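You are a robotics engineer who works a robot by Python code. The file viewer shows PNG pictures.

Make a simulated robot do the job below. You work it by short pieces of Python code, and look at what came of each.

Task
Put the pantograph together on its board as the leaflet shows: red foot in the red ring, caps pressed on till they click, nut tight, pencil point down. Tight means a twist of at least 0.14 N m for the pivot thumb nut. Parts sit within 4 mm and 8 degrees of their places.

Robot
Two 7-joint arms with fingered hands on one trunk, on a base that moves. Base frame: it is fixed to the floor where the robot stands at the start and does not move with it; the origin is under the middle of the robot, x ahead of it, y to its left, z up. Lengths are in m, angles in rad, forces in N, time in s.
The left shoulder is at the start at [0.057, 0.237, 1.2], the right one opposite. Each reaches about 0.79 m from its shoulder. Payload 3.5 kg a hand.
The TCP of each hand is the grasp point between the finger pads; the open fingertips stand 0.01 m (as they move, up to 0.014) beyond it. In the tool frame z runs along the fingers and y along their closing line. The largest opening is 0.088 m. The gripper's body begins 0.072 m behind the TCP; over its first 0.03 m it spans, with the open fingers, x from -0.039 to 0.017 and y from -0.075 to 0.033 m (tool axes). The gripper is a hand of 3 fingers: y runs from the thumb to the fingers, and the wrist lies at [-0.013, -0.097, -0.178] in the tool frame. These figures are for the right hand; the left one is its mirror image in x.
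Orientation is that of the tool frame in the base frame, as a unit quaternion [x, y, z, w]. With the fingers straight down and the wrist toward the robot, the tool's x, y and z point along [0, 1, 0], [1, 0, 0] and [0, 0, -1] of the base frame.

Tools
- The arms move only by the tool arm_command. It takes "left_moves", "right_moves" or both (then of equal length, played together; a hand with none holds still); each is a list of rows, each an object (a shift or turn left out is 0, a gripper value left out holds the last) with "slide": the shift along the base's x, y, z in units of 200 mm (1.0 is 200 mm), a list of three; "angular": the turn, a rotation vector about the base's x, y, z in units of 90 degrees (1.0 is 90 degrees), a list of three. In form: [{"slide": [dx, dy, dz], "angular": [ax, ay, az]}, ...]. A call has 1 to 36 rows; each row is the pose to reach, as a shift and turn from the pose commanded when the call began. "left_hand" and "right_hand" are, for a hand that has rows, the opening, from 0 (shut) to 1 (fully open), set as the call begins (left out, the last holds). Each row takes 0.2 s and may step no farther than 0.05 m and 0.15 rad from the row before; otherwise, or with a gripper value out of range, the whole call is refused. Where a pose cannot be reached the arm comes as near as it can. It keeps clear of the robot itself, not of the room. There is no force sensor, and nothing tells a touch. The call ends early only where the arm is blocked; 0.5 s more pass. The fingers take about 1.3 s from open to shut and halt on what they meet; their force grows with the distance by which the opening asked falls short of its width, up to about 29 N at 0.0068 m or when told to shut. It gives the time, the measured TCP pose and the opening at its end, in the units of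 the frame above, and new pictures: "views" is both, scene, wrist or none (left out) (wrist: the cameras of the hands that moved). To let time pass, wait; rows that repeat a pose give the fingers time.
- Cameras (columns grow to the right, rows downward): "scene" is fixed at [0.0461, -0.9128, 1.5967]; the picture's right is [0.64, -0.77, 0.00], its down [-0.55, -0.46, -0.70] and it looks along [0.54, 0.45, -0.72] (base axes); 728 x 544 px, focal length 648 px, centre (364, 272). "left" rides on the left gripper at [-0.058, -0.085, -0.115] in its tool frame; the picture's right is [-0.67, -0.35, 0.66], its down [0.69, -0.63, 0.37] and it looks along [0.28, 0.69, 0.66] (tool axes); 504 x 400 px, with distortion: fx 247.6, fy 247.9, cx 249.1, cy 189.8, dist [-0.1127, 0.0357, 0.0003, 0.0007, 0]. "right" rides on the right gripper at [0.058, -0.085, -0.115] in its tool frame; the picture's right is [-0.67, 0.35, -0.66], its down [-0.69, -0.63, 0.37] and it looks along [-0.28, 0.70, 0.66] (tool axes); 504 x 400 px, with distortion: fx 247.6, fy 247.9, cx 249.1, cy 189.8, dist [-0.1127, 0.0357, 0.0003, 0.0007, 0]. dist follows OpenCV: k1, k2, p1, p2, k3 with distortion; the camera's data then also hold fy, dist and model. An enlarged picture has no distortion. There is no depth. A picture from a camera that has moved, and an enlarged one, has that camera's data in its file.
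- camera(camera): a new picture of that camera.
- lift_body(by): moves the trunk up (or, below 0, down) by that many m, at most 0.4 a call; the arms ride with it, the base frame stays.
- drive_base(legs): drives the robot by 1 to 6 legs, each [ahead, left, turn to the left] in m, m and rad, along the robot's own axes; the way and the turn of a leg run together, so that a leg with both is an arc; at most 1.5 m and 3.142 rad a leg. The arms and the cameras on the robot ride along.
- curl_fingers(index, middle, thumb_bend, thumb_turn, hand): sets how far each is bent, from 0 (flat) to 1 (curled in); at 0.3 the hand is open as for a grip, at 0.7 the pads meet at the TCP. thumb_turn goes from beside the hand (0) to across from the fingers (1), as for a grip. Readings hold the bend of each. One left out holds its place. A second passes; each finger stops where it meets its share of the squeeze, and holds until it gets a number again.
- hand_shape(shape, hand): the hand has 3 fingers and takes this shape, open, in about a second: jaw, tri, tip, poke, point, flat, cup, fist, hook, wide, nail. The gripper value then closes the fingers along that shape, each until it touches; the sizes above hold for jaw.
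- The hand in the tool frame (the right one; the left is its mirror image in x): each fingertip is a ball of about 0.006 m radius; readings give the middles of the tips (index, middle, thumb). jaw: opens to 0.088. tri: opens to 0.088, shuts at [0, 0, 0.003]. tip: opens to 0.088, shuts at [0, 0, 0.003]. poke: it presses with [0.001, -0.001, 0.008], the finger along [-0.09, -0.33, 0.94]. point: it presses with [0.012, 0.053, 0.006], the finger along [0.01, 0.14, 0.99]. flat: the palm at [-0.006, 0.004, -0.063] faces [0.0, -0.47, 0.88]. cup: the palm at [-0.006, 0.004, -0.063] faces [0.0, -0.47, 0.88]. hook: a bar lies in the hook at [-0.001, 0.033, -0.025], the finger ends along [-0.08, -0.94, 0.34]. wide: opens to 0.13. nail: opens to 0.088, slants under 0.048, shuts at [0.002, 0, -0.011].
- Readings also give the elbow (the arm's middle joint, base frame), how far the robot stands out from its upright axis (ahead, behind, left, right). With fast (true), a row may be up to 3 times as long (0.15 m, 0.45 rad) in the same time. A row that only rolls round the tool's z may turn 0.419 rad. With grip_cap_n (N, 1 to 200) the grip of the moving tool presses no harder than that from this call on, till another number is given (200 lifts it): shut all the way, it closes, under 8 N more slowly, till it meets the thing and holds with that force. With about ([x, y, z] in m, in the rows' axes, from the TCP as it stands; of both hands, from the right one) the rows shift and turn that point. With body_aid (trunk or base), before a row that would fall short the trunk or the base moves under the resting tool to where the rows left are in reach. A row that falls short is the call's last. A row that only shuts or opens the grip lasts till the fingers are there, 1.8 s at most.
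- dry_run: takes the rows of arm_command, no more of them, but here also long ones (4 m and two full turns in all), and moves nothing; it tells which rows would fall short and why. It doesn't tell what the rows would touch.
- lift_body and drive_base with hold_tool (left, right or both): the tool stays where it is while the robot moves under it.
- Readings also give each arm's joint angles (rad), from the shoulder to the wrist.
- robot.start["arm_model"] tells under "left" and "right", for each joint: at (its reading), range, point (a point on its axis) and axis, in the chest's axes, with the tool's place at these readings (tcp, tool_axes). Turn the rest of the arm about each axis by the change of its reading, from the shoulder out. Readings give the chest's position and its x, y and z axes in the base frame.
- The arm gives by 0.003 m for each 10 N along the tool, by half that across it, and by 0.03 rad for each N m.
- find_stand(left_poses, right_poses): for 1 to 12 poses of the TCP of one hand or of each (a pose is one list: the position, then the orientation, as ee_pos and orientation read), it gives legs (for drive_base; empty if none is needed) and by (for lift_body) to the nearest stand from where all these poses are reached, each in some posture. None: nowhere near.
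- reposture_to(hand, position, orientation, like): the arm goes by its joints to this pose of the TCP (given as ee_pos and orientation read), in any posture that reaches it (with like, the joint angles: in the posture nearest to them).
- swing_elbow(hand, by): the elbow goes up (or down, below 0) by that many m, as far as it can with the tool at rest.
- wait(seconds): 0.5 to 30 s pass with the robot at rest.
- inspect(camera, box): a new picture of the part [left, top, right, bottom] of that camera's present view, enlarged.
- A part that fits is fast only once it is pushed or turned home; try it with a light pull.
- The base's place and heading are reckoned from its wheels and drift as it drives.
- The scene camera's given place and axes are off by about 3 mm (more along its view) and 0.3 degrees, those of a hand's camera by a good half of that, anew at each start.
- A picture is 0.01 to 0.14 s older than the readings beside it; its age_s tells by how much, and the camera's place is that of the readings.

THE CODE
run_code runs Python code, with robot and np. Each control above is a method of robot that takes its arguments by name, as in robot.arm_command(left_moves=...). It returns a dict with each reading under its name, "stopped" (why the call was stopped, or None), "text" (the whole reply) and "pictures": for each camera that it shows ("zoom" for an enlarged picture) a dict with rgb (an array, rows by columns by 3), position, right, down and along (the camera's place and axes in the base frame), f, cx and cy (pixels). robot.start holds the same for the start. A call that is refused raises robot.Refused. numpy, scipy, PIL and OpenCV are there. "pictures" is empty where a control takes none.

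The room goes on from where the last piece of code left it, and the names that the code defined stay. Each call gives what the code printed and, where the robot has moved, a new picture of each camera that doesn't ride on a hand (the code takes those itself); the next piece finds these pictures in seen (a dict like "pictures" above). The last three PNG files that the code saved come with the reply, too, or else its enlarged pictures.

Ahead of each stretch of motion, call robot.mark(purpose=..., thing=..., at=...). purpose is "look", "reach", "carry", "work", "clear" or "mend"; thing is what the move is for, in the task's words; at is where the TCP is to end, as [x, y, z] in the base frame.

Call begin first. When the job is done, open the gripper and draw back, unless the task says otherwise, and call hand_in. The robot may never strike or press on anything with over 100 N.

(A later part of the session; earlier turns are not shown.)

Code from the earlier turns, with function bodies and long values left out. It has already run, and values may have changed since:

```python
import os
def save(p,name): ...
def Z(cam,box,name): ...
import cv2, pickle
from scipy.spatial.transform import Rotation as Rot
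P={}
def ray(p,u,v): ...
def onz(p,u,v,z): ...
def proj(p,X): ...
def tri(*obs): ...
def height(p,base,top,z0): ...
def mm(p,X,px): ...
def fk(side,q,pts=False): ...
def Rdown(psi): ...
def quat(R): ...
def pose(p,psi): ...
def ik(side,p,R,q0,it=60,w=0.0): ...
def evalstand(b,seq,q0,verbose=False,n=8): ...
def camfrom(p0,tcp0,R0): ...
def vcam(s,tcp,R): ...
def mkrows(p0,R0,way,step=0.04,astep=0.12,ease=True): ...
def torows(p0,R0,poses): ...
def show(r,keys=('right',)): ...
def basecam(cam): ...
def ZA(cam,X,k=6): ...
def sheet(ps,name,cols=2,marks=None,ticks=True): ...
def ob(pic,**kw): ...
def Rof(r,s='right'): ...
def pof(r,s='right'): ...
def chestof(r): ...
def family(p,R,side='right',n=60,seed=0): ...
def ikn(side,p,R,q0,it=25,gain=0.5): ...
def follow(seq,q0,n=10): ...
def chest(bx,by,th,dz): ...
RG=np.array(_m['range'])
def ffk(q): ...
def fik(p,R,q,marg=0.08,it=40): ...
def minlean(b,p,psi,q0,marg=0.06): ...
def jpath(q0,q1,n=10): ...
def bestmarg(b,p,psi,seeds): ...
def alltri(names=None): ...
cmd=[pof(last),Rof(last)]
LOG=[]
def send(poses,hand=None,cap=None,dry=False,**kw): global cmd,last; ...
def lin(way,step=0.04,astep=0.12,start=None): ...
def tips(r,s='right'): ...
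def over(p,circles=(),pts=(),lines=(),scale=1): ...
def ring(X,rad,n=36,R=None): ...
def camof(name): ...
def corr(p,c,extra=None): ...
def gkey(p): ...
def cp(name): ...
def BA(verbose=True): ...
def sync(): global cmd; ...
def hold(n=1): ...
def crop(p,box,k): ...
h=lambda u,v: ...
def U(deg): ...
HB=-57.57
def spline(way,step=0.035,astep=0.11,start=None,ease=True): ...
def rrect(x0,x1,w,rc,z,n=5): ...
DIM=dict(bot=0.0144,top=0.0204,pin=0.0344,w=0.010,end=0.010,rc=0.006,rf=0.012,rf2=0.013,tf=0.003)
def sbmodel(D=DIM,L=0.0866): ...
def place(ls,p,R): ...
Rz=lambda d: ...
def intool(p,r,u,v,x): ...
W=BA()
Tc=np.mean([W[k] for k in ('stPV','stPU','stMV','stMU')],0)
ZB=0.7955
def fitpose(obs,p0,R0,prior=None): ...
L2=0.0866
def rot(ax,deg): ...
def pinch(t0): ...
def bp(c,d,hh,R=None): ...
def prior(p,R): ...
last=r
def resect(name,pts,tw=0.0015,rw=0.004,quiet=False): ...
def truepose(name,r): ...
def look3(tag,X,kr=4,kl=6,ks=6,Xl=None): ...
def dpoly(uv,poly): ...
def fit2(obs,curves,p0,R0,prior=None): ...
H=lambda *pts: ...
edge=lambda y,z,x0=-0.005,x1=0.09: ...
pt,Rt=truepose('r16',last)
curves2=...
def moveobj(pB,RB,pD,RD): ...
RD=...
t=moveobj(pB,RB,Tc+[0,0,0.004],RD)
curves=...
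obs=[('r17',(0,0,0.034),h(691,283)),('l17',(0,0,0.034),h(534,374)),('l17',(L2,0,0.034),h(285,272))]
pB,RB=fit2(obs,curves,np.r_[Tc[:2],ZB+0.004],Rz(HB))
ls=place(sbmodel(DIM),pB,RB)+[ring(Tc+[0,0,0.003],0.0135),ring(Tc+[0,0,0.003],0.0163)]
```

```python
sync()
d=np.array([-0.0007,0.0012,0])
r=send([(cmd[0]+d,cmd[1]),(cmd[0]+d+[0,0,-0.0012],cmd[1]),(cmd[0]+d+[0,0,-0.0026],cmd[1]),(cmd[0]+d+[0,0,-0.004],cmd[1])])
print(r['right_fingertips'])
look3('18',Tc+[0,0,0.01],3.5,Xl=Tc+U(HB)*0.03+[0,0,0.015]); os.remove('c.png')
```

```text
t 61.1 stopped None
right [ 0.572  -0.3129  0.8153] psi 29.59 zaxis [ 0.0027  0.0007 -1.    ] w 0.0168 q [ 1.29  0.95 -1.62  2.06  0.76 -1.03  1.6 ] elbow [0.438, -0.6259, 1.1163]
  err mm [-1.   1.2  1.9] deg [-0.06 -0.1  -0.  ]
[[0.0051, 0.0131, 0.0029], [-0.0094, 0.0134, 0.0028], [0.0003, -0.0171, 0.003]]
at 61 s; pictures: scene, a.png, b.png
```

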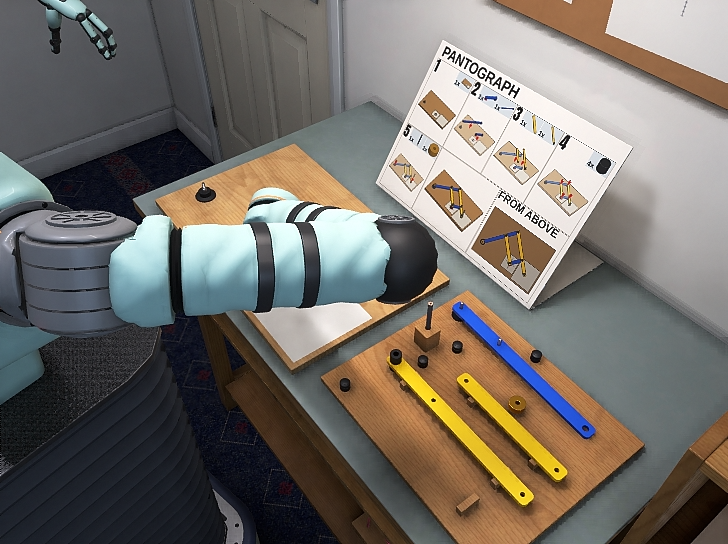

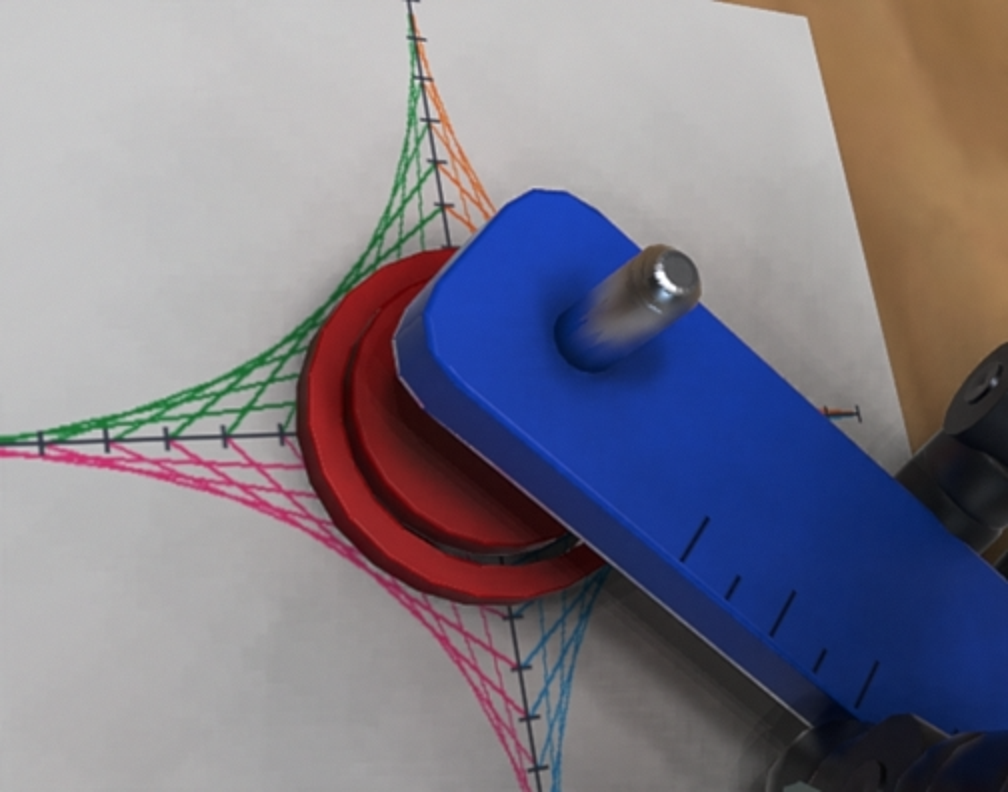

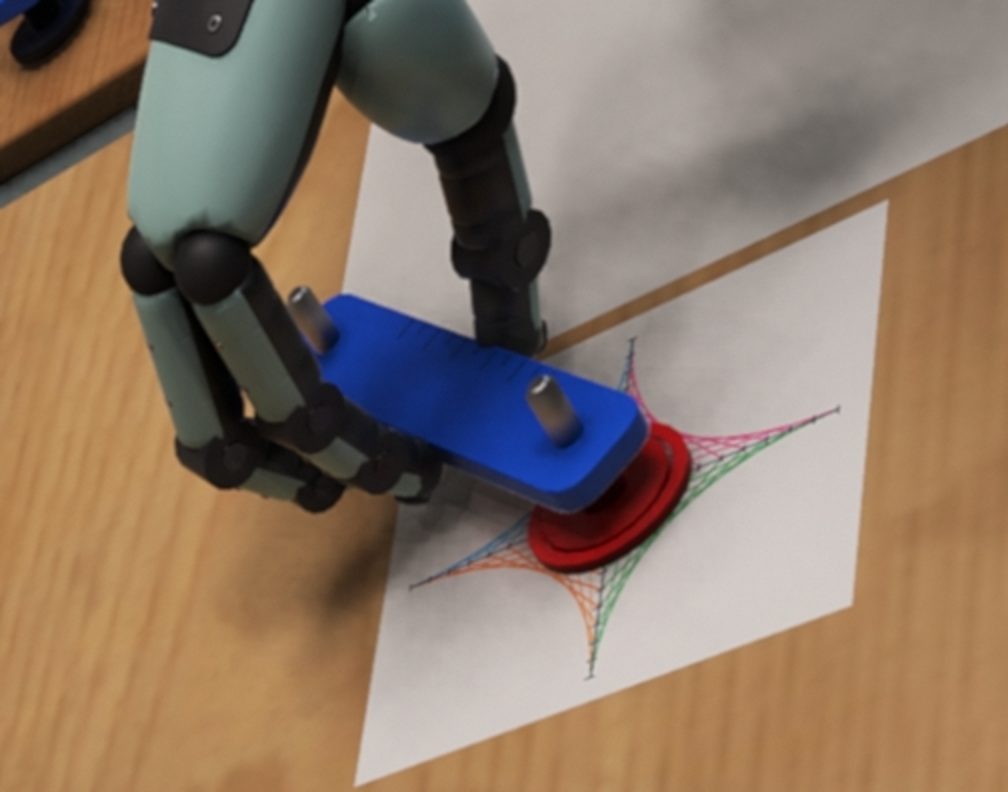

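```python
LSTAR=dict(stPU=h(411,587),stPV=h(589,678),stMU=h(838,409),stMV=h(632,339),pd=h(852,604),pc=h(888,200),pa=h(355,786))
resect('l18',LSTAR,tw=0.0005)
W['tPV9']=Tc+(W['stPV']-Tc)*0.9
resect('r18',{'tPV9':h(417,39),'pa':h(807,17),'tick9':h(42,443),'tick7':h(529,717),'stPU':h(858,414)})
curves=[('r18',edge(0.011,0.020),H((700,303),(822,410),(895,476))),('r18',edge(-0.011,0.014),H((425,409),(605,561),(812,726))),
 ('r18',ring((0,0,0.020),0.003),H((555,334),(565,360),(592,371))),
 ('l18',edge(-0.011,0.020),H((360,296),(470,341),(610,391)))]
obs=[('r18',(0,0,0.034),h(678,271)),('l18',(0,0,0.034),h(540,383)),('l18',(L2,0,0.034),h(299,295))]
pB,RB=fit2(obs,curves,np.r_[Tc[:2],ZB+0.001],Rz(HB))
print('foot vs ring mm',(pB-Tc)*1000,'C foot z',(pB+RB@[L2,0,0])[2]-ZB)
print(tri((cp('r18'),*h(678,271)),(cp('l18'),*h(540,383))), onz(cp('l18'),*h(299,295),0.8295))
pt,Rt=truepose('r18',last); print(pt, Rt.T@(pB+RB@[0,0,0.034]-pt))
```

```text
resect [ 0.5  0.   0.2 -0.6 -0.1  0.3  0.2  0.2 -0.2  0.5 -0.5 -0.5 -0.   0. ] [ 0. -0.  0.] [ 0.06  0.07 -0.01]
resect [-0.   0.7  0.2  0.3 -0.4 -0.6  0.2  0.1  0.1 -0.3] [-0.8 -0.1 -0. ] [-0.15  0.    0.05]
res [-1.9  0.1 -1.   0.8  0.   0.3  1.5 -0.3 -0.7  2.6  1.5 -1.3 -1.5  0.5  0.7  0.9 -1.5 -1.2]
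pose [ 0.5486 -0.2777  0.7955] yaw,pitch,roll [-58.88   0.42  -0.06]
foot vs ring mm [0.1536 1.2499 0.0737] C foot z -0.0005816207733285728
(array([ 0.5486, -0.278 ,  0.8298]), [0.0003, 0.0003]) [ 0.5933 -0.3513  0.8295]
[ 0.5714 -0.3128  0.8147] [ 0.0415 -0.0024 -0.0149]
at 61 s; pictures: none, as the robot has not moved
```

```python
def truecmd():
    pass
D=Rz(1.3); c=np.r_[pB[:2],0]
# cmd still holds the last commanded pose (not re-synced)
t=(c+D@(cmd[0]-c)+np.array([0.0002,-0.0003,0.0012]),D@cmd[1])
r=send([t])
look3('19',Tc+[0,0,0.01],3.5,Xl=Tc+U(HB)*0.03+[0,0,0.015]); os.remove('c.png')
```

```text
t 61.8 stopped None
right [ 0.5736 -0.3121  0.8149] psi 31.18 zaxis [-0.006   0.0057 -1.    ] w 0.0168 q [ 1.3   0.96 -1.63  2.05  0.77 -0.98  1.55] elbow [0.438, -0.6273, 1.1193]
  err mm [-0.4  1.7  0.3] deg [0.23 0.4  0.29]
at 62 s; pictures: scene, a.png, b.png
```

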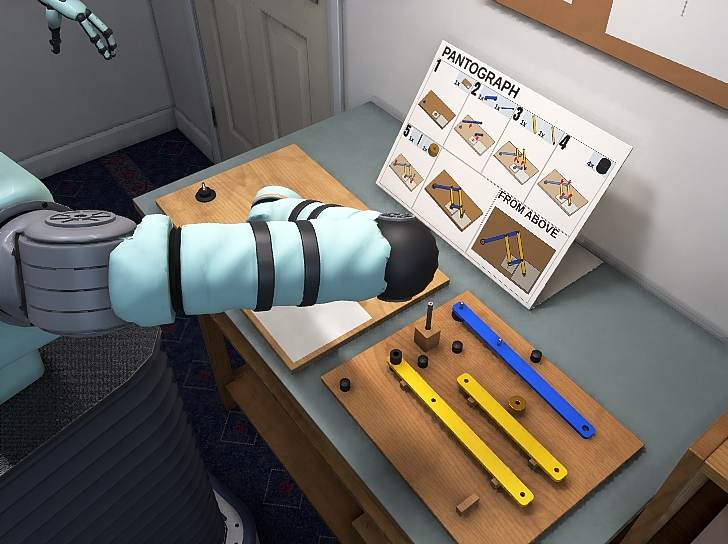

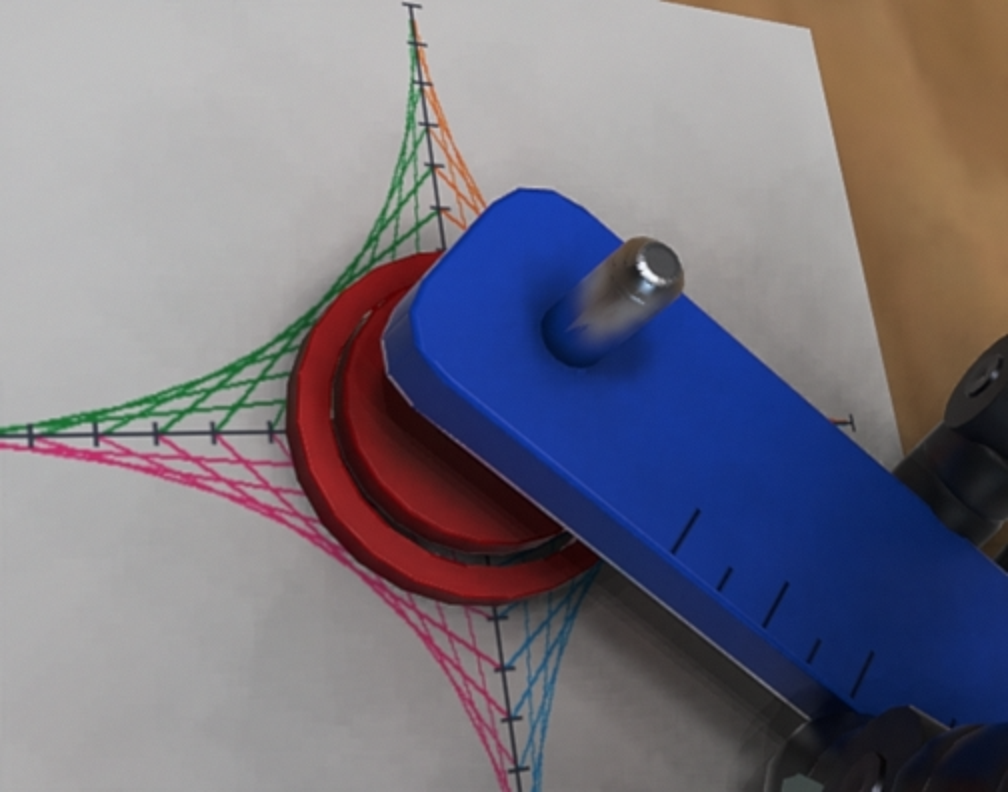

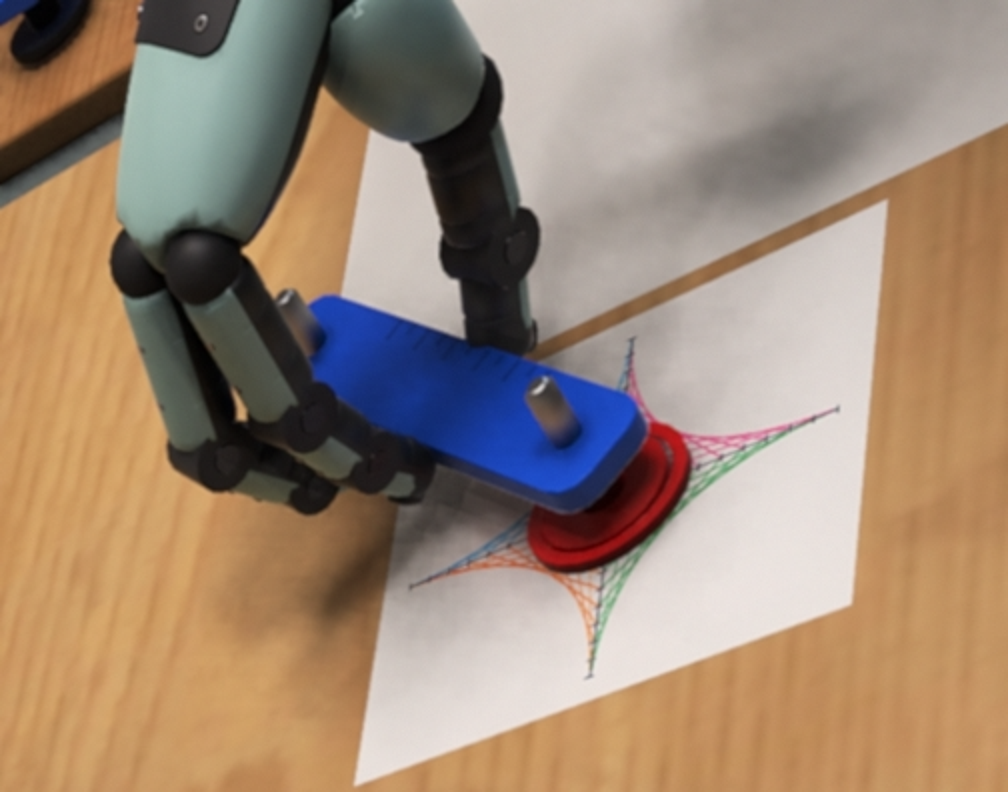

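```python
robot.mark(purpose='clear',thing='short blue bar',at=(cmd[0]+[0,0,0.05]).tolist())
r=send(hold(1),hand=0.42)
r=send(lin([(cmd[0]+[0,0,0.012],cmd[1],0.012),(cmd[0]+[0,0,0.05],cmd[1],0.02)]))
look3('20',Tc+U(HB)*0.03+[0,0,0.015],3); os.remove('c.png')
ZT=0.7925
caps=[onz(cp('s4'),92,282,ZT+0.015),onz(cp('s4'),564,143,ZT+0.015),onz(cp('s6'),168,54,ZT+0.015),onz(cp('s6'),647,110,ZT+0.015)]
print(caps)
dl=(W['lbB']-W['lbA']);dl/=np.linalg.norm(dl); nl=np.cross(dl,np.cross([0,0,1],dl)); 
Atop=W['lbA']-nl*0.014; Hl=Atop-dl*0.1732; print(dl,nl,Hl,proj(cp('s2'),Hl))
print('cap s,lat',(caps[3]-Hl)@dl,(caps[3]-Hl)@np.cross(dl,nl))
print('hole top',onz(cp('s2'),519,262,Hl[2]))
```

```text
t 63.1 stopped None
right [ 0.5736 -0.3121  0.8151] psi 31.18 zaxis [-0.006   0.0057 -1.    ] w 0.0356 q [ 1.3   0.96 -1.63  2.05  0.77 -0.98  1.55] elbow [0.438, -0.6273, 1.1193]
  err mm [-0.4  1.7  0.5] deg [0.23 0.4  0.29]
t 64.1 stopped None
right [ 0.5738 -0.3128  0.8669] psi 31.18 zaxis [-0.005   0.0074 -1.    ] w 0.0359 q [ 1.4   1.03 -1.6   2.14  0.92 -1.03  1.53] elbow [0.4384, -0.6354, 1.1562]
  err mm [-0.2  1.   2.3] deg [0.33 0.34 0.29]
[array([ 0.446 , -0.544 ,  0.8075]), array([ 0.5526, -0.607 ,  0.8075]), array([ 0.6091, -0.6311,  0.8075]), array([ 0.6714, -0.7333,  0.8075])]
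[0.2461 0.9678 0.0526] [-0.013  -0.0509  0.9972] [ 0.6057 -0.8482  0.7986] [517.0901 264.0549]
cap s,lat 0.12782279615890568 0.035292193631286425
hole top [ 0.6065 -0.8483  0.7986]
at 64 s; pictures: scene, a.png, b.png
```

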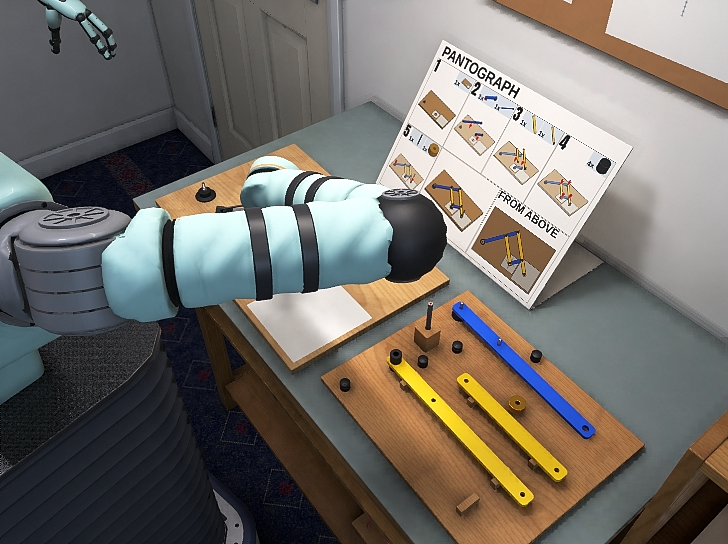

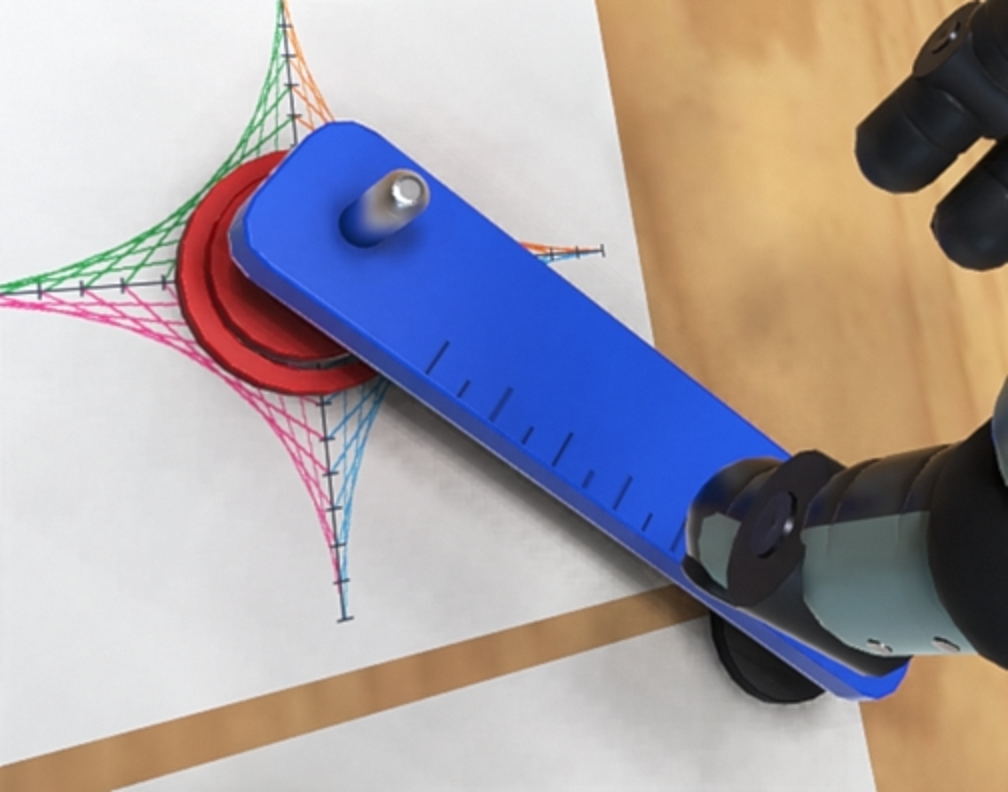

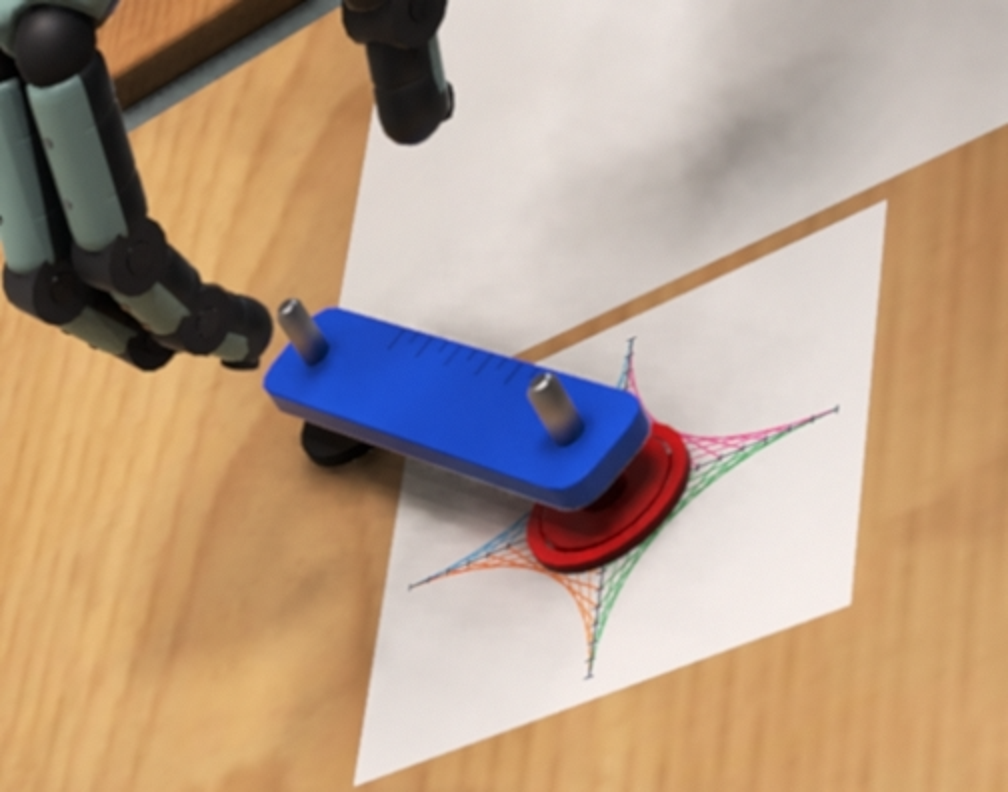

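```python
Hl=(Hl+onz(cp('s2'),519,262,Hl[2]))/2
gl=Hl+dl*0.151-nl*0.003+[0,0,0.0012]; print(gl)
hl=np.degrees(np.arctan2(dl[1],dl[0])); print(hl)
def towards(psi0,psi1,p0,p1,n):
    return [(np.array(p0)+(np.array(p1)-p0)*k/n,Rdown(psi0+(psi1-psi0)*k/n)) for k in range(1,n+1)]
way=[((0.62,-0.45,0.92),Rdown(80)),((0.645,-0.62,0.92),Rdown(140)),(gl+[0,0,0.05],Rdown(hl+90)),(gl,Rdown(hl+90))]
send(lin(way,step=0.06,astep=0.2),dry=True)
for dz in (-0.09,-0.10,-0.11,-0.12,-0.13):
    for hh in (0,0.06):
        q,l,e=minlean((0.1275,-0.218,0,dz),gl+[0,0,hh],hl+90,np.array([1.4,1.0,-1.2,0.8,2.7,-2.5,-1.9]),marg=0.02); print(dz,hh,q.round(2),l.round(1),round(e,4))
```

```text
[ 0.6433 -0.702   0.8048]
75.7336627977854
15 right hand would fall short: row 11, 12, 13, 14, 15 (row 11: joint 5 at its end (1 is at the shoulder); short by 0.021 m and 0.122 rad; the last pose is in reach with the trunk moved by -0.15 m; with body_aid the robot looks for a place from which the rows are in reach)
right fingertips at the last pose, as now bent (base frame): [[0.618, -0.7, 0.803], [0.622, -0.686, 0.803], [0.667, -0.707, 0.803]]
-0.09 0 [ 1.37  0.82 -1.31  0.2   2.7  -2.56 -2.23] [-0.6 -1.4] 0.0
-0.09 0.06 [ 1.36  1.08 -1.18  0.69  2.84 -2.72 -1.82] [-1.8 -3.6] 0.0
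-0.1 0 [ 1.36  0.85 -1.13  0.25  2.66 -2.71 -2.08] [0. 0.] 0.0
-0.1 0.06 [ 1.39  1.15 -1.22  0.8   2.84 -2.64 -1.83] [-2.5 -4.7] 0.0
-0.11 0 [ 1.31  1.09 -1.19  0.8   2.62 -2.5  -1.89] [-8.2 -3.2] 0.0
-0.11 0.06 [ 1.42  1.21 -1.27  0.88  2.84 -2.59 -1.84] [-3.1 -5.7] 0.0
-0.12 0 [ 1.34  1.03 -1.12  0.6   2.84 -2.77 -1.83] [-0.2 -0.4] 0.0
-0.12 0.06 [ 1.46  1.26 -1.31  0.96  2.84 -2.53 -1.85] [-3.6 -6.7] 0.0
-0.13 0 [ 1.35  1.12 -1.17  0.74  2.84 -2.68 -1.84] [-0.9 -1.7] 0.0
-0.13 0.06 [ 1.51  1.31 -1.36  1.02  2.84 -2.49 -1.86] [-4.2 -7.6] 0.0
at 64 s; pictures: scene
```

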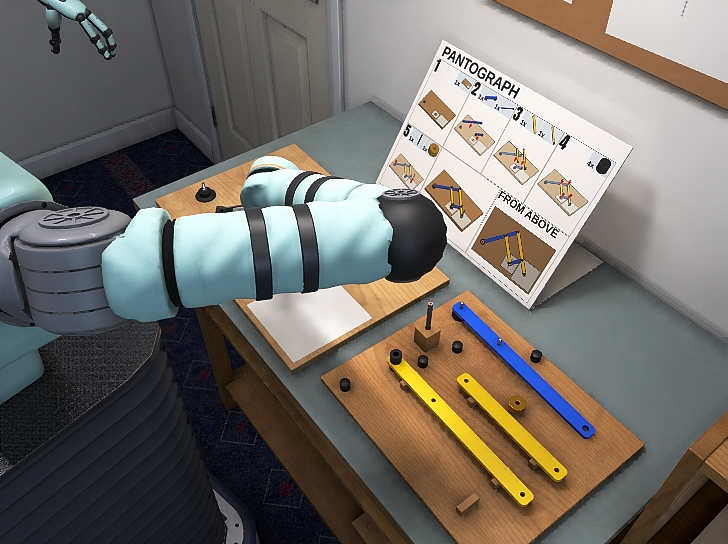

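```python
def simctl(q,poses,p0,R0,CC,sub=3,wts=None,lam=1e-4,ko=0.2):
    C,CR=CC; q=np.array(q,float); off=C+CR@ffk(q)[0]-p0; out=[]; prev=(np.array(p0),R0); wts=np.ones(7) if wts is None else wts
    for p,R in poses:
        rv=cv2.Rodrigues(R@prev[1].T)[0][:,0]
        for k in range(1,sub+1):
            pp=CR.T@(prev[0]+(p-prev[0])*k/sub+off-C); RR=CR.T@cv2.Rodrigues(rv*k/sub)[0]@prev[1]
            for it in range(4):
                a,Ra,O_,A=ffk(q); e=np.r_[pp-a,ko*cv2.Rodrigues(RR@Ra.T)[0][:,0]]
                J=np.vstack([np.cross(A,a-O_).T,ko*A.T]); w=wts.copy()
                for _ in range(3):
                    dq=(J*w).T@np.linalg.solve((J*w)@J.T+lam*np.eye(6),e)
                    bad=((q<=RG[:,0]+1e-9)&(dq<0))|((q>=RG[:,1]-1e-9)&(dq>0))
                    if not bad.any(): break
                    w[bad]=0
                q=np.clip(q+dq*min(1,0.2/max(1e-9,np.abs(dq).max())),RG[:,0],RG[:,1])
        prev=(np.array(p),R); out.append((q.copy(),np.linalg.norm(e)))
    return out
for i in range(1,len(LOG)):
    a,b=LOG[i-1],LOG[i]
    if np.abs(np.array(a['right_joint angles'])-b['right_joint angles']).max()>0.5:
        poses=lin([(pof(b),Rof(b))],start=(pof(a),Rof(a)),step=0.03)
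        o=simctl(a['right_joint angles'],poses,pof(a),Rof(a),chestof(a))
        print(i,np.array(a['right_joint angles']).round(2),'->',np.array(b['right_joint angles']).round(2),'sim',o[-1][0].round(2),round(o[-1][1],4))
```

```text
3 [-0.41  1.98 -0.55  2.15 -0.18 -0.55  2.47] -> [ 0.71  0.78 -0.87  2.05  0.96 -1.42  1.1 ] sim [ 0.78  0.82 -0.96  2.05  0.95 -1.37  1.15] 0.0
4 [ 0.71  0.78 -0.87  2.05  0.96 -1.42  1.1 ] -> [ 1.36  0.19 -1.34  1.02  1.88 -2.77  2.61] sim [ 0.99 -0.12 -0.47  0.99  0.74 -2.86  2.11] 0.0
8 [ 1.38  0.28 -1.57  1.13  1.85 -2.49  2.55] -> [ 1.15  0.92 -1.38  2.06  1.01 -1.76  2.74] sim [ 1.09  0.92 -1.33  2.07  1.   -1.79  2.71] 0.0
11 [ 1.03  1.12 -1.4   2.16  0.8  -1.52  2.66] -> [ 2.02  0.91 -2.56  1.92  0.75  0.29  0.65] sim [ 1.99  0.93 -2.51  1.91  0.61  0.26  0.78] 0.0
15 [ 1.88  0.93 -2.46  1.88  0.76  0.22  0.6 ] -> [ 1.3   0.96 -1.62  2.09  0.78 -1.08  1.64] sim [ 1.31  0.96 -1.63  2.09  0.78 -1.07  1.64] 0.0
at 64 s; pictures: none, as the robot has not moved
```

```python
def simlift(q,p,R,dz0,dz1,n=10):
    for dz in np.linspace(dz0,dz1,n+1)[1:]:
        C,CR=chest(0.1275,-0.216,0,dz); Cp,CRp=chest(0.1275,-0.216,0,dz-(dz1-dz0)/n)
        a,Ra,_,_=ffk(q); pw=Cp+CRp@a; Rw=CRp@Ra
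        q=simctl(q,[(pw,Rw)],C+CR@a,CR@Ra,(C,CR))[-1][0]
    return q
def report(o,CC,tag=''):
    Q=np.array([a for a,_ in o]); m=np.minimum(Q-RG[:,0],RG[:,1]-Q)
    print(tag,'end',Q[-1].round(2),'maxerr %.3f'%max(e for _,e in o),'minmarg',m.min(0).round(2),'maxstep %.2f'%np.abs(np.diff(Q,axis=0)).max(),'elbow z min %.2f'%min((CC[0]+CC[1]@ffk(q)[2][3])[2] for q in Q))
qn=np.array(last['right_joint angles']); p_=pof(last);R_=Rof(last)
Rg=rot(np.cross(dl,[0,0,1])/np.linalg.norm(np.cross(dl,[0,0,1])),3.0)@Rdown(hl+90); print(Rg[:,2])
pl=np.r_[W['Otop'][:2],0.835]+U(HB)*0.151
for dz in (-0.11,-0.13,-0.15):
    CC=chest(0.1275,-0.216,0,dz); q1=simlift(qn,p_,R_,-0.03,dz); print(dz,q1.round(2))
    for nm,way in {'direct':[((0.62,-0.45,0.92),Rdown(80)),((0.655,-0.62,0.91),Rdown(140))],
                   'early':[((0.60,-0.33,0.88),Rdown(100)),((0.64,-0.45,0.90),Rdown(150)),((0.655,-0.62,0.90),Rdown(165))],
                   'late':[((0.62,-0.5,0.92),Rdown(40)),((0.645,-0.66,0.90),Rdown(60)),((0.645,-0.70,0.87),Rdown(120))]}.items():
        poses=lin(way+[(gl+[0,0,0.04],Rg),(gl,Rg)],start=(p_,R_),step=0.035)
        o=simctl(q1,poses,p_,R_,CC); report(o,CC,nm)
```

```text
[ 0.0129  0.0507 -0.9986]
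-0.11 [ 1.66  1.18 -1.52  2.35  1.18 -1.17  1.57]
direct end [ 1.31  0.98 -1.06  0.48  2.82 -2.81 -1.89] maxerr 0.038 minmarg [1.28 1.05 1.02 0.18 0.   0.05 1.04] maxstep 0.35 elbow z min 1.03
early end [ 1.31  0.98 -1.06  0.48  2.82 -2.81 -1.89] maxerr 0.035 minmarg [1.28 1.3  1.   0.19 0.   0.05 1.03] maxstep 0.26 elbow z min 1.03
late end [ 1.3   0.97 -1.01  0.48  2.82 -2.86 -1.85] maxerr 0.024 minmarg [1.3  0.8  1.02 0.16 0.   0.   1.15] maxstep 0.32 elbow z min 1.03
-0.13 [ 1.73  1.22 -1.5   2.39  1.26 -1.2   1.58]
direct end [ 1.3   1.12 -1.06  0.72  2.86 -2.76 -1.82] maxerr 0.046 minmarg [1.24 1.01 1.07 0.15 0.   0.11 1.17] maxstep 0.52 elbow z min 1.03
early end [ 1.37  1.13 -1.24  0.72  2.86 -2.61 -1.95] maxerr 0.042 minmarg [1.25 1.22 1.07 0.15 0.   0.25 1.01] maxstep 0.43 elbow z min 1.03
late end [ 1.3   1.12 -1.06  0.72  2.86 -2.76 -1.82] maxerr 0.035 minmarg [1.25 0.75 1.06 0.13 0.   0.11 1.16] maxstep 0.30 elbow z min 1.03
-0.15 [ 1.8   1.25 -1.47  2.43  1.34 -1.23  1.59]
direct end [ 1.34  1.25 -1.14  0.92  2.86 -2.62 -1.85] maxerr 0.052 minmarg [1.18 0.97 1.11 0.11 0.   0.25 1.14] maxstep 0.48 elbow z min 1.03
early end [ 1.35  1.25 -1.16  0.91  2.86 -2.6  -1.86] maxerr 0.048 minmarg [1.18 1.15 1.11 0.11 0.   0.26 1.09] maxstep 0.23 elbow z min 1.03
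late end [ 1.34  1.25 -1.14  0.91  2.86 -2.62 -1.85] maxerr 0.044 minmarg [1.18 0.7  1.05 0.09 0.   0.2  1.1 ] maxstep 0.46 elbow z min 1.01
at 64 s; pictures: none, as the robot has not moved
```

```python
def selfmove(q,CC,dzel):
    C,CR=CC; q=q.copy(); p0,R0,O_,_=ffk(q); z0=(CR@O_[3])[2]
    for i in range(200):
        pp,RR,O_,A=ffk(q); z=(CR@O_[3])[2]
        if abs(z-z0-dzel)<0.004: break
        J=np.vstack([np.cross(A,pp-O_).T,0.2*A.T]); nv=np.linalg.svd(J)[2][-1]
        s=np.sign((CR@ffk(q+1e-3*nv)[2][3])[2]-z)*np.sign(z0+dzel-z)
        qq,e=fik(p0,R0,q+0.04*s*nv,marg=-1)
        if np.any(qq<RG[:,0]+0.03) or np.any(qq>RG[:,1]-0.03): break
        q=qq
    return q
CC0=chestof(last)
for up_ in (0,0.04,0.08):
  q0=selfmove(qn,CC0,up_); print('swing',up_,q0.round(2))
  for nm,way in {'a':[((0.60,-0.42,0.90),Rdown(80)),((0.61,-0.50,0.93),Rdown(130))],'b':[((0.575,-0.33,0.87),Rdown(80)),((0.60,-0.47,0.93),Rdown(135))],'c':[((0.55,-0.35,0.87),Rdown(60)),((0.56,-0.42,0.88),Rdown(110)),((0.61,-0.50,0.93),Rdown(135))]}.items():
    poses=lin(way,start=(p_,R_),step=0.035); o=simctl(q0,poses,p_,R_,CC0); report(o,CC0,' '+nm)
    for dz in (-0.13,):
        CC=chest(0.1275,-0.216,0,dz); q1=simlift(o[-1][0],*poses[-1],-0.03,dz)
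        ps2=lin([((0.655,-0.62,0.90),Rdown(155)),(gl+[0,0,0.04],Rg),(gl,Rg)],start=poses[-1],step=0.035); o2=simctl(q1,ps2,*poses[-1],CC); report(o2,CC,'    then')
```

```text
swing 0 [ 1.4   1.03 -1.6   2.14  0.92 -1.03  1.53]
 a end [ 1.36  1.15 -1.35  1.32  2.86 -1.87 -1.3 ] maxerr 0.000 minmarg [1.31 1.28 0.65 0.39 0.   0.99 1.67] maxstep 0.49 elbow z min 1.17
    then end [ 1.33  1.11 -1.16  0.72  2.86 -2.67 -1.89] maxerr 0.041 minmarg [1.46 1.19 1.16 0.69 0.   0.2  1.01] maxstep 0.24 elbow z min 1.03
 b end [ 1.43  1.12 -1.44  1.39  2.86 -1.82 -1.34] maxerr 0.000 minmarg [1.27 1.41 0.6  0.39 0.   1.05 1.63] maxstep 0.39 elbow z min 1.16
    then end [ 1.3   1.1  -1.08  0.72  2.86 -2.73 -1.83] maxerr 0.040 minmarg [1.55 1.2  1.46 0.69 0.   0.13 1.17] maxstep 0.20 elbow z min 1.02
 c end [ 1.34  1.12 -1.29  1.29  2.86 -1.98 -1.3 ] maxerr 0.000 minmarg [1.27 1.31 0.55 0.36 0.   0.88 1.61] maxstep 0.55 elbow z min 1.16
    then end [ 1.31  1.1  -1.11  0.72  2.86 -2.71 -1.85] maxerr 0.039 minmarg [1.52 1.19 1.42 0.69 0.   0.15 1.15] maxstep 0.21 elbow z min 1.02
swing 0.04 [ 1.59  1.01 -1.83  2.14  0.84 -0.92  1.68]
 a end [ 2.    0.94 -2.55  1.3  -0.53  1.51  0.29] maxerr 0.000 minmarg [0.87 1.34 0.   0.39 1.85 1.35 1.51] maxstep 0.41 elbow z min 1.21
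    then end [ 1.77  1.   -2.52  0.65 -1.2   2.18 -0.9 ] maxerr 0.000 minmarg [0.61 1.4  0.   0.61 1.61 0.61 2.07] maxstep 0.26 elbow z min 1.09
 b end [ 2.04  0.88 -2.57  1.38 -0.49  1.47  0.28] maxerr 0.000 minmarg [0.88 1.19 0.   0.39 1.94 1.39 1.47] maxstep 0.27 elbow z min 1.20
    then end [ 1.77  1.   -2.52  0.65 -1.2   2.18 -0.9 ] maxerr 0.000 minmarg [0.56 1.4  0.   0.61 1.61 0.61 2.07] maxstep 0.22 elbow z min 1.09
 c end [ 2.    0.91 -2.57  1.28 -0.55  1.56  0.2 ] maxerr 0.000 minmarg [0.89 1.31 0.   0.36 2.01 1.3  1.46] maxstep 0.27 elbow z min 1.20
    then end [ 1.77  1.   -2.52  0.65 -1.2   2.18 -0.9 ] maxerr 0.000 minmarg [0.61 1.4  0.   0.61 1.61 0.61 2.07] maxstep 0.24 elbow z min 1.09
swing 0.08 [ 1.78  0.94 -2.06  2.14  0.71 -0.81  1.87]
 a end [ 2.    0.94 -2.55  1.3  -0.53  1.51  0.29] maxerr 0.000 minmarg [0.88 1.34 0.   0.39 2.19 1.35 1.28] maxstep 0.18 elbow z min 1.25
    then end [ 1.77  1.   -2.52  0.65 -1.2   2.18 -0.9 ] maxerr 0.000 minmarg [0.61 1.4  0.   0.61 1.61 0.61 2.07] maxstep 0.26 elbow z min 1.09
 b end [ 2.04  0.89 -2.55  1.38 -0.51  1.47  0.29] maxerr 0.000 minmarg [0.91 1.27 0.02 0.4  2.19 1.39 1.25] maxstep 0.18 elbow z min 1.24
    then end [ 1.77  1.   -2.52  0.65 -1.2   2.18 -0.9 ] maxerr 0.000 minmarg [0.56 1.4  0.   0.61 1.61 0.61 2.07] maxstep 0.22 elbow z min 1.09
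 c end [ 1.99  0.92 -2.55  1.28 -0.57  1.57  0.21] maxerr 0.000 minmarg [0.94 1.32 0.02 0.37 2.2  1.3  1.24] maxstep 0.18 elbow z min 1.24
    then end [ 1.77  1.   -2.52  0.65 -1.2   2.18 -0.9 ] maxerr 0.000 minmarg [0.61 1.4  0.   0.61 1.61 0.61 2.07] maxstep 0.24 elbow z min 1.09
at 64 s; pictures: none, as the robot has not moved
```

```python
Rp=Rdown(HB+90)
for up_ in (0.06,0.09):
 q0=selfmove(qn,CC0,up_)
 for dz in (-0.12,-0.135):
    CC=chest(0.1275,-0.216,0,dz); q1=simlift(q0,p_,R_,-0.03,dz); print(up_,dz,q0.round(2),q1.round(2))
    way=[((0.615,-0.42,0.90),Rdown(75)),((0.66,-0.58,0.905),Rdown(135)),(gl+[0,0.005,0.045],Rg),(gl,Rg)]
    poses=spline(way,start=(p_,R_)); o=simctl(q1,poses,p_,R_,CC); report(o,CC,'  reach')
    way2=[(gl+[0,0,0.05],Rg),((0.64,-0.66,0.925),Rdown(150)),((0.63,-0.42,0.93),Rdown(90)),(pl+[0,-0.01,0.04],Rp),(pl,Rp),(pl-[0,0,0.022],Rp)]
    ps2=spline(way2,start=poses[-1]); o2=simctl(o[-1][0],ps2,*poses[-1],CC); report(o2,CC,'  carry')
```

```text
0.06 -0.12 [ 1.69  0.98 -1.95  2.14  0.78 -0.86  1.77] [ 2.05  1.16 -1.92  2.37  1.08 -0.95  1.72]
  reach end [ 1.32  1.05 -1.1   0.62  2.86 -2.77 -1.86] maxerr 0.040 minmarg [0.76 1.09 0.43 0.17 0.   0.09 1.03] maxstep 0.47 elbow z min 1.03
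  carry end [ 1.32  0.5  -1.03  1.64  1.16 -1.47  1.2 ] maxerr 0.051 minmarg [1.52 0.9  1.32 0.63 0.   0.26 1.06] maxstep 0.22 elbow z min 0.96
0.06 -0.135 [ 1.69  0.98 -1.95  2.14  0.78 -0.86  1.77] [ 2.11  1.19 -1.92  2.39  1.14 -0.96  1.7 ]
  reach end [ 1.3   1.15 -1.07  0.77  2.86 -2.73 -1.81] maxerr 0.045 minmarg [0.76 1.05 0.51 0.15 0.   0.13 1.19] maxstep 0.43 elbow z min 1.02
  carry end [ 1.36  0.54 -1.03  1.69  1.19 -1.5   1.24] maxerr 0.053 minmarg [1.48 0.94 1.37 0.61 0.   0.16 1.2 ] maxstep 0.27 elbow z min 0.95
0.09 -0.12 [ 1.84  0.92 -2.12  2.13  0.67 -0.78  1.94] [ 2.25  1.09 -2.16  2.36  0.95 -0.8   1.85]
  reach end [ 1.32  1.05 -1.1   0.62  2.86 -2.77 -1.86] maxerr 0.040 minmarg [0.47 1.1  0.05 0.18 0.   0.09 1.07] maxstep 0.94 elbow z min 1.03
  carry end [ 1.32  0.5  -1.03  1.64  1.16 -1.47  1.2 ] maxerr 0.049 minmarg [1.45 0.9  1.26 0.63 0.   0.26 1.06] maxstep 0.27 elbow z min 0.96
0.09 -0.135 [ 1.84  0.92 -2.12  2.13  0.67 -0.78  1.94] [ 2.32  1.12 -2.16  2.39  1.01 -0.8   1.82]
  reach end [ 1.3   1.15 -1.05  0.78  2.86 -2.74 -1.8 ] maxerr 0.045 minmarg [0.38 1.07 0.02 0.15 0.   0.12 1.2 ] maxstep 0.78 elbow z min 1.02
  carry end [ 1.36  0.53 -1.03  1.69  1.19 -1.5   1.24] maxerr 0.055 minmarg [1.3  0.94 1.09 0.61 0.   0.15 1.12] maxstep 0.36 elbow z min 0.95
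at 64 s; pictures: none, as the robot has not moved
```

```python
q0=selfmove(qn,CC0,0.08)
wayA=[((0.595,-0.40,0.895),Rdown(75)),((0.635,-0.52,0.915),Rdown(125))]
psA=spline(wayA,start=(p_,R_)); oA=simctl(q0,psA,p_,R_,CC0); report(oA,CC0,'A')
for dz in (-0.125,-0.14):
    CC=chest(0.1275,-0.216,0,dz); q1=simlift(oA[-1][0],*psA[-1],-0.03,dz); print(dz,q1.round(2))
    psB=spline([((0.66,-0.62,0.90),Rdown(152)),(gl+[0,0.005,0.04],Rg),(gl,Rg)],start=psA[-1]); oB=simctl(q1,psB,*psA[-1],CC); report(oB,CC,'  reach')
    for nm,way2 in {'1':[(gl+[0,0,0.05],Rg),((0.655,-0.66,0.92),Rdown(155)),((0.65,-0.42,0.92),Rdown(100)),(pl+[0,-0.01,0.04],Rp),(pl,Rp),(pl-[0,0,0.022],Rp)],
                    '2':[(gl+[0,0,0.05],Rg),((0.655,-0.66,0.92),Rdown(155)),((0.65,-0.50,0.92),Rdown(90)),((0.66,-0.33,0.9),Rdown(45)),(pl+[0,-0.01,0.04],Rp),(pl,Rp),(pl-[0,0,0.022],Rp)]}.items():
        ps2=spline(way2,start=psB[-1]); o2=simctl(oB[-1][0],ps2,*psB[-1],CC); report(o2,CC,'  carry'+nm)
```

```text
A end [ 1.9   0.91 -2.54  1.12 -0.49  1.59  0.26] maxerr 0.000 minmarg [0.88 1.31 0.   0.39 2.19 1.28 1.28] maxstep 0.18 elbow z min 1.25
-0.125 [ 2.32  1.14 -2.57  1.39 -0.66  1.65  0.4 ]
  reach end [ 1.74  0.98 -2.52  0.61 -1.19  2.2  -0.92] maxerr 0.000 minmarg [0.7  1.38 0.   0.57 1.63 0.6  2.08] maxstep 0.19 elbow z min 1.09
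  carry1 end [ 2.42  0.25 -2.51  1.64  0.67 -0.21  2.37] maxerr 0.001 minmarg [0.37 0.65 0.   0.64 1.53 0.44 0.43] maxstep 0.45 elbow z min 1.11
  carry2 end [ 2.44  0.23 -2.57  1.65  0.05 -0.18  3.  ] maxerr 0.011 minmarg [0.38 0.63 0.   0.54 1.53 0.45 0.  ] maxstep 0.43 elbow z min 1.11
-0.14 [ 2.38  1.18 -2.57  1.42 -0.7   1.67  0.42]
  reach end [ 1.83  1.04 -2.52  0.71 -1.22  2.17 -0.87] maxerr 0.000 minmarg [0.64 1.42 0.   0.68 1.6  0.59 2.12] maxstep 0.19 elbow z min 1.09
  carry1 end [ 2.47  0.3  -2.47  1.68  0.85 -0.24  2.18] maxerr 0.002 minmarg [0.31 0.69 0.   0.7  1.49 0.43 0.33] maxstep 0.72 elbow z min 1.12
  carry2 end [ 2.5   0.25 -2.57  1.69  0.06 -0.17  3.  ] maxerr 0.011 minmarg [0.32 0.65 0.   0.52 1.5  0.44 0.  ] maxstep 0.44 elbow z min 1.12
at 64 s; pictures: none, as the robot has not moved
```

```python
robot.mark(purpose='reach',thing='long blue bar',at=gl.tolist())
r=robot.swing_elbow(hand='right',by=0.08); last=r; show(r)
psA=spline(wayA); t=send(psA,dry=True)
if 'every row' in t:
    r=send(psA)
    print(r['chest position'])
```

```text
t 65.1 stopped None
right [ 0.5745 -0.3116  0.866 ] psi 31.33 zaxis [-0.0013  0.0099 -1.    ] w 0.0359 q [ 1.8   0.93 -2.08  2.13  0.68 -0.79  1.91] elbow [0.4619, -0.5861, 1.2383]
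15 every row is in reach
right fingertips at the last pose, as now bent (base frame): [[0.617, -0.502, 0.914], [0.628, -0.494, 0.913], [0.649, -0.539, 0.913]]
t 68.5 stopped None
right [ 0.6357 -0.5182  0.9189] psi 125.27 zaxis [-0.0107  0.0008 -0.9999] w 0.0359 q [ 1.79  1.02 -2.22  1.13 -0.79  1.64  0.41] elbow [0.4461, -0.6116, 1.2322]
  err mm [0.7 1.8 3.9] deg [0.05 0.62 0.28]
[0.1425, -0.2165, 1.1598]
at 69 s; pictures: scene
```

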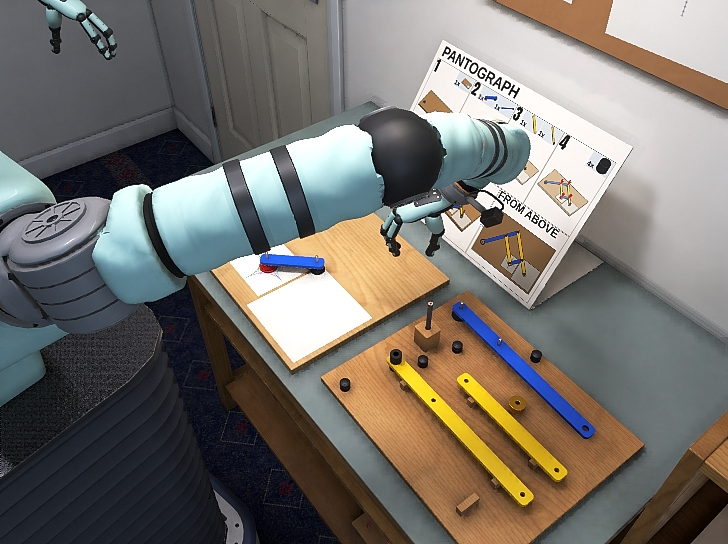

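```python
X=Tc+U(HB)*0.043+[0,0,0.025]
P['s21']=ZA('scene',X,6);P['l21']=ZA('left',X,6);P['r21']=ZA('right',X,4)
save(over(P['r21'],scale=2),'a.png');save(over(P['l21'],scale=2),'b.png');save(over(P['s21'],scale=2),'c.png')
r=robot.lift_body(by=-0.10,hold_tool='both'); last=r; show(r,('left','right')); print(r['chest position'])
```

```text
t 70.7 stopped None
left [0.5514 0.1513 1.0513] psi -59.98 zaxis [ 0.0009  0.0044 -1.    ] w 0.0877 q [ 0.29  1.68  0.53  1.83  2.76 -1.83  0.04] elbow [0.2669, 0.3156, 1.0931]
right [ 0.6344 -0.5189  0.9179] psi 125.17 zaxis [-0.0082 -0.0005 -1.    ] w 0.0359 q [ 2.22  1.29 -2.23  1.42 -0.94  1.75  0.56] elbow [0.4319, -0.6505, 1.1889]
[0.1818, -0.2154, 1.0564]
at 71 s; pictures: scene, a.png, b.png, c.png
```

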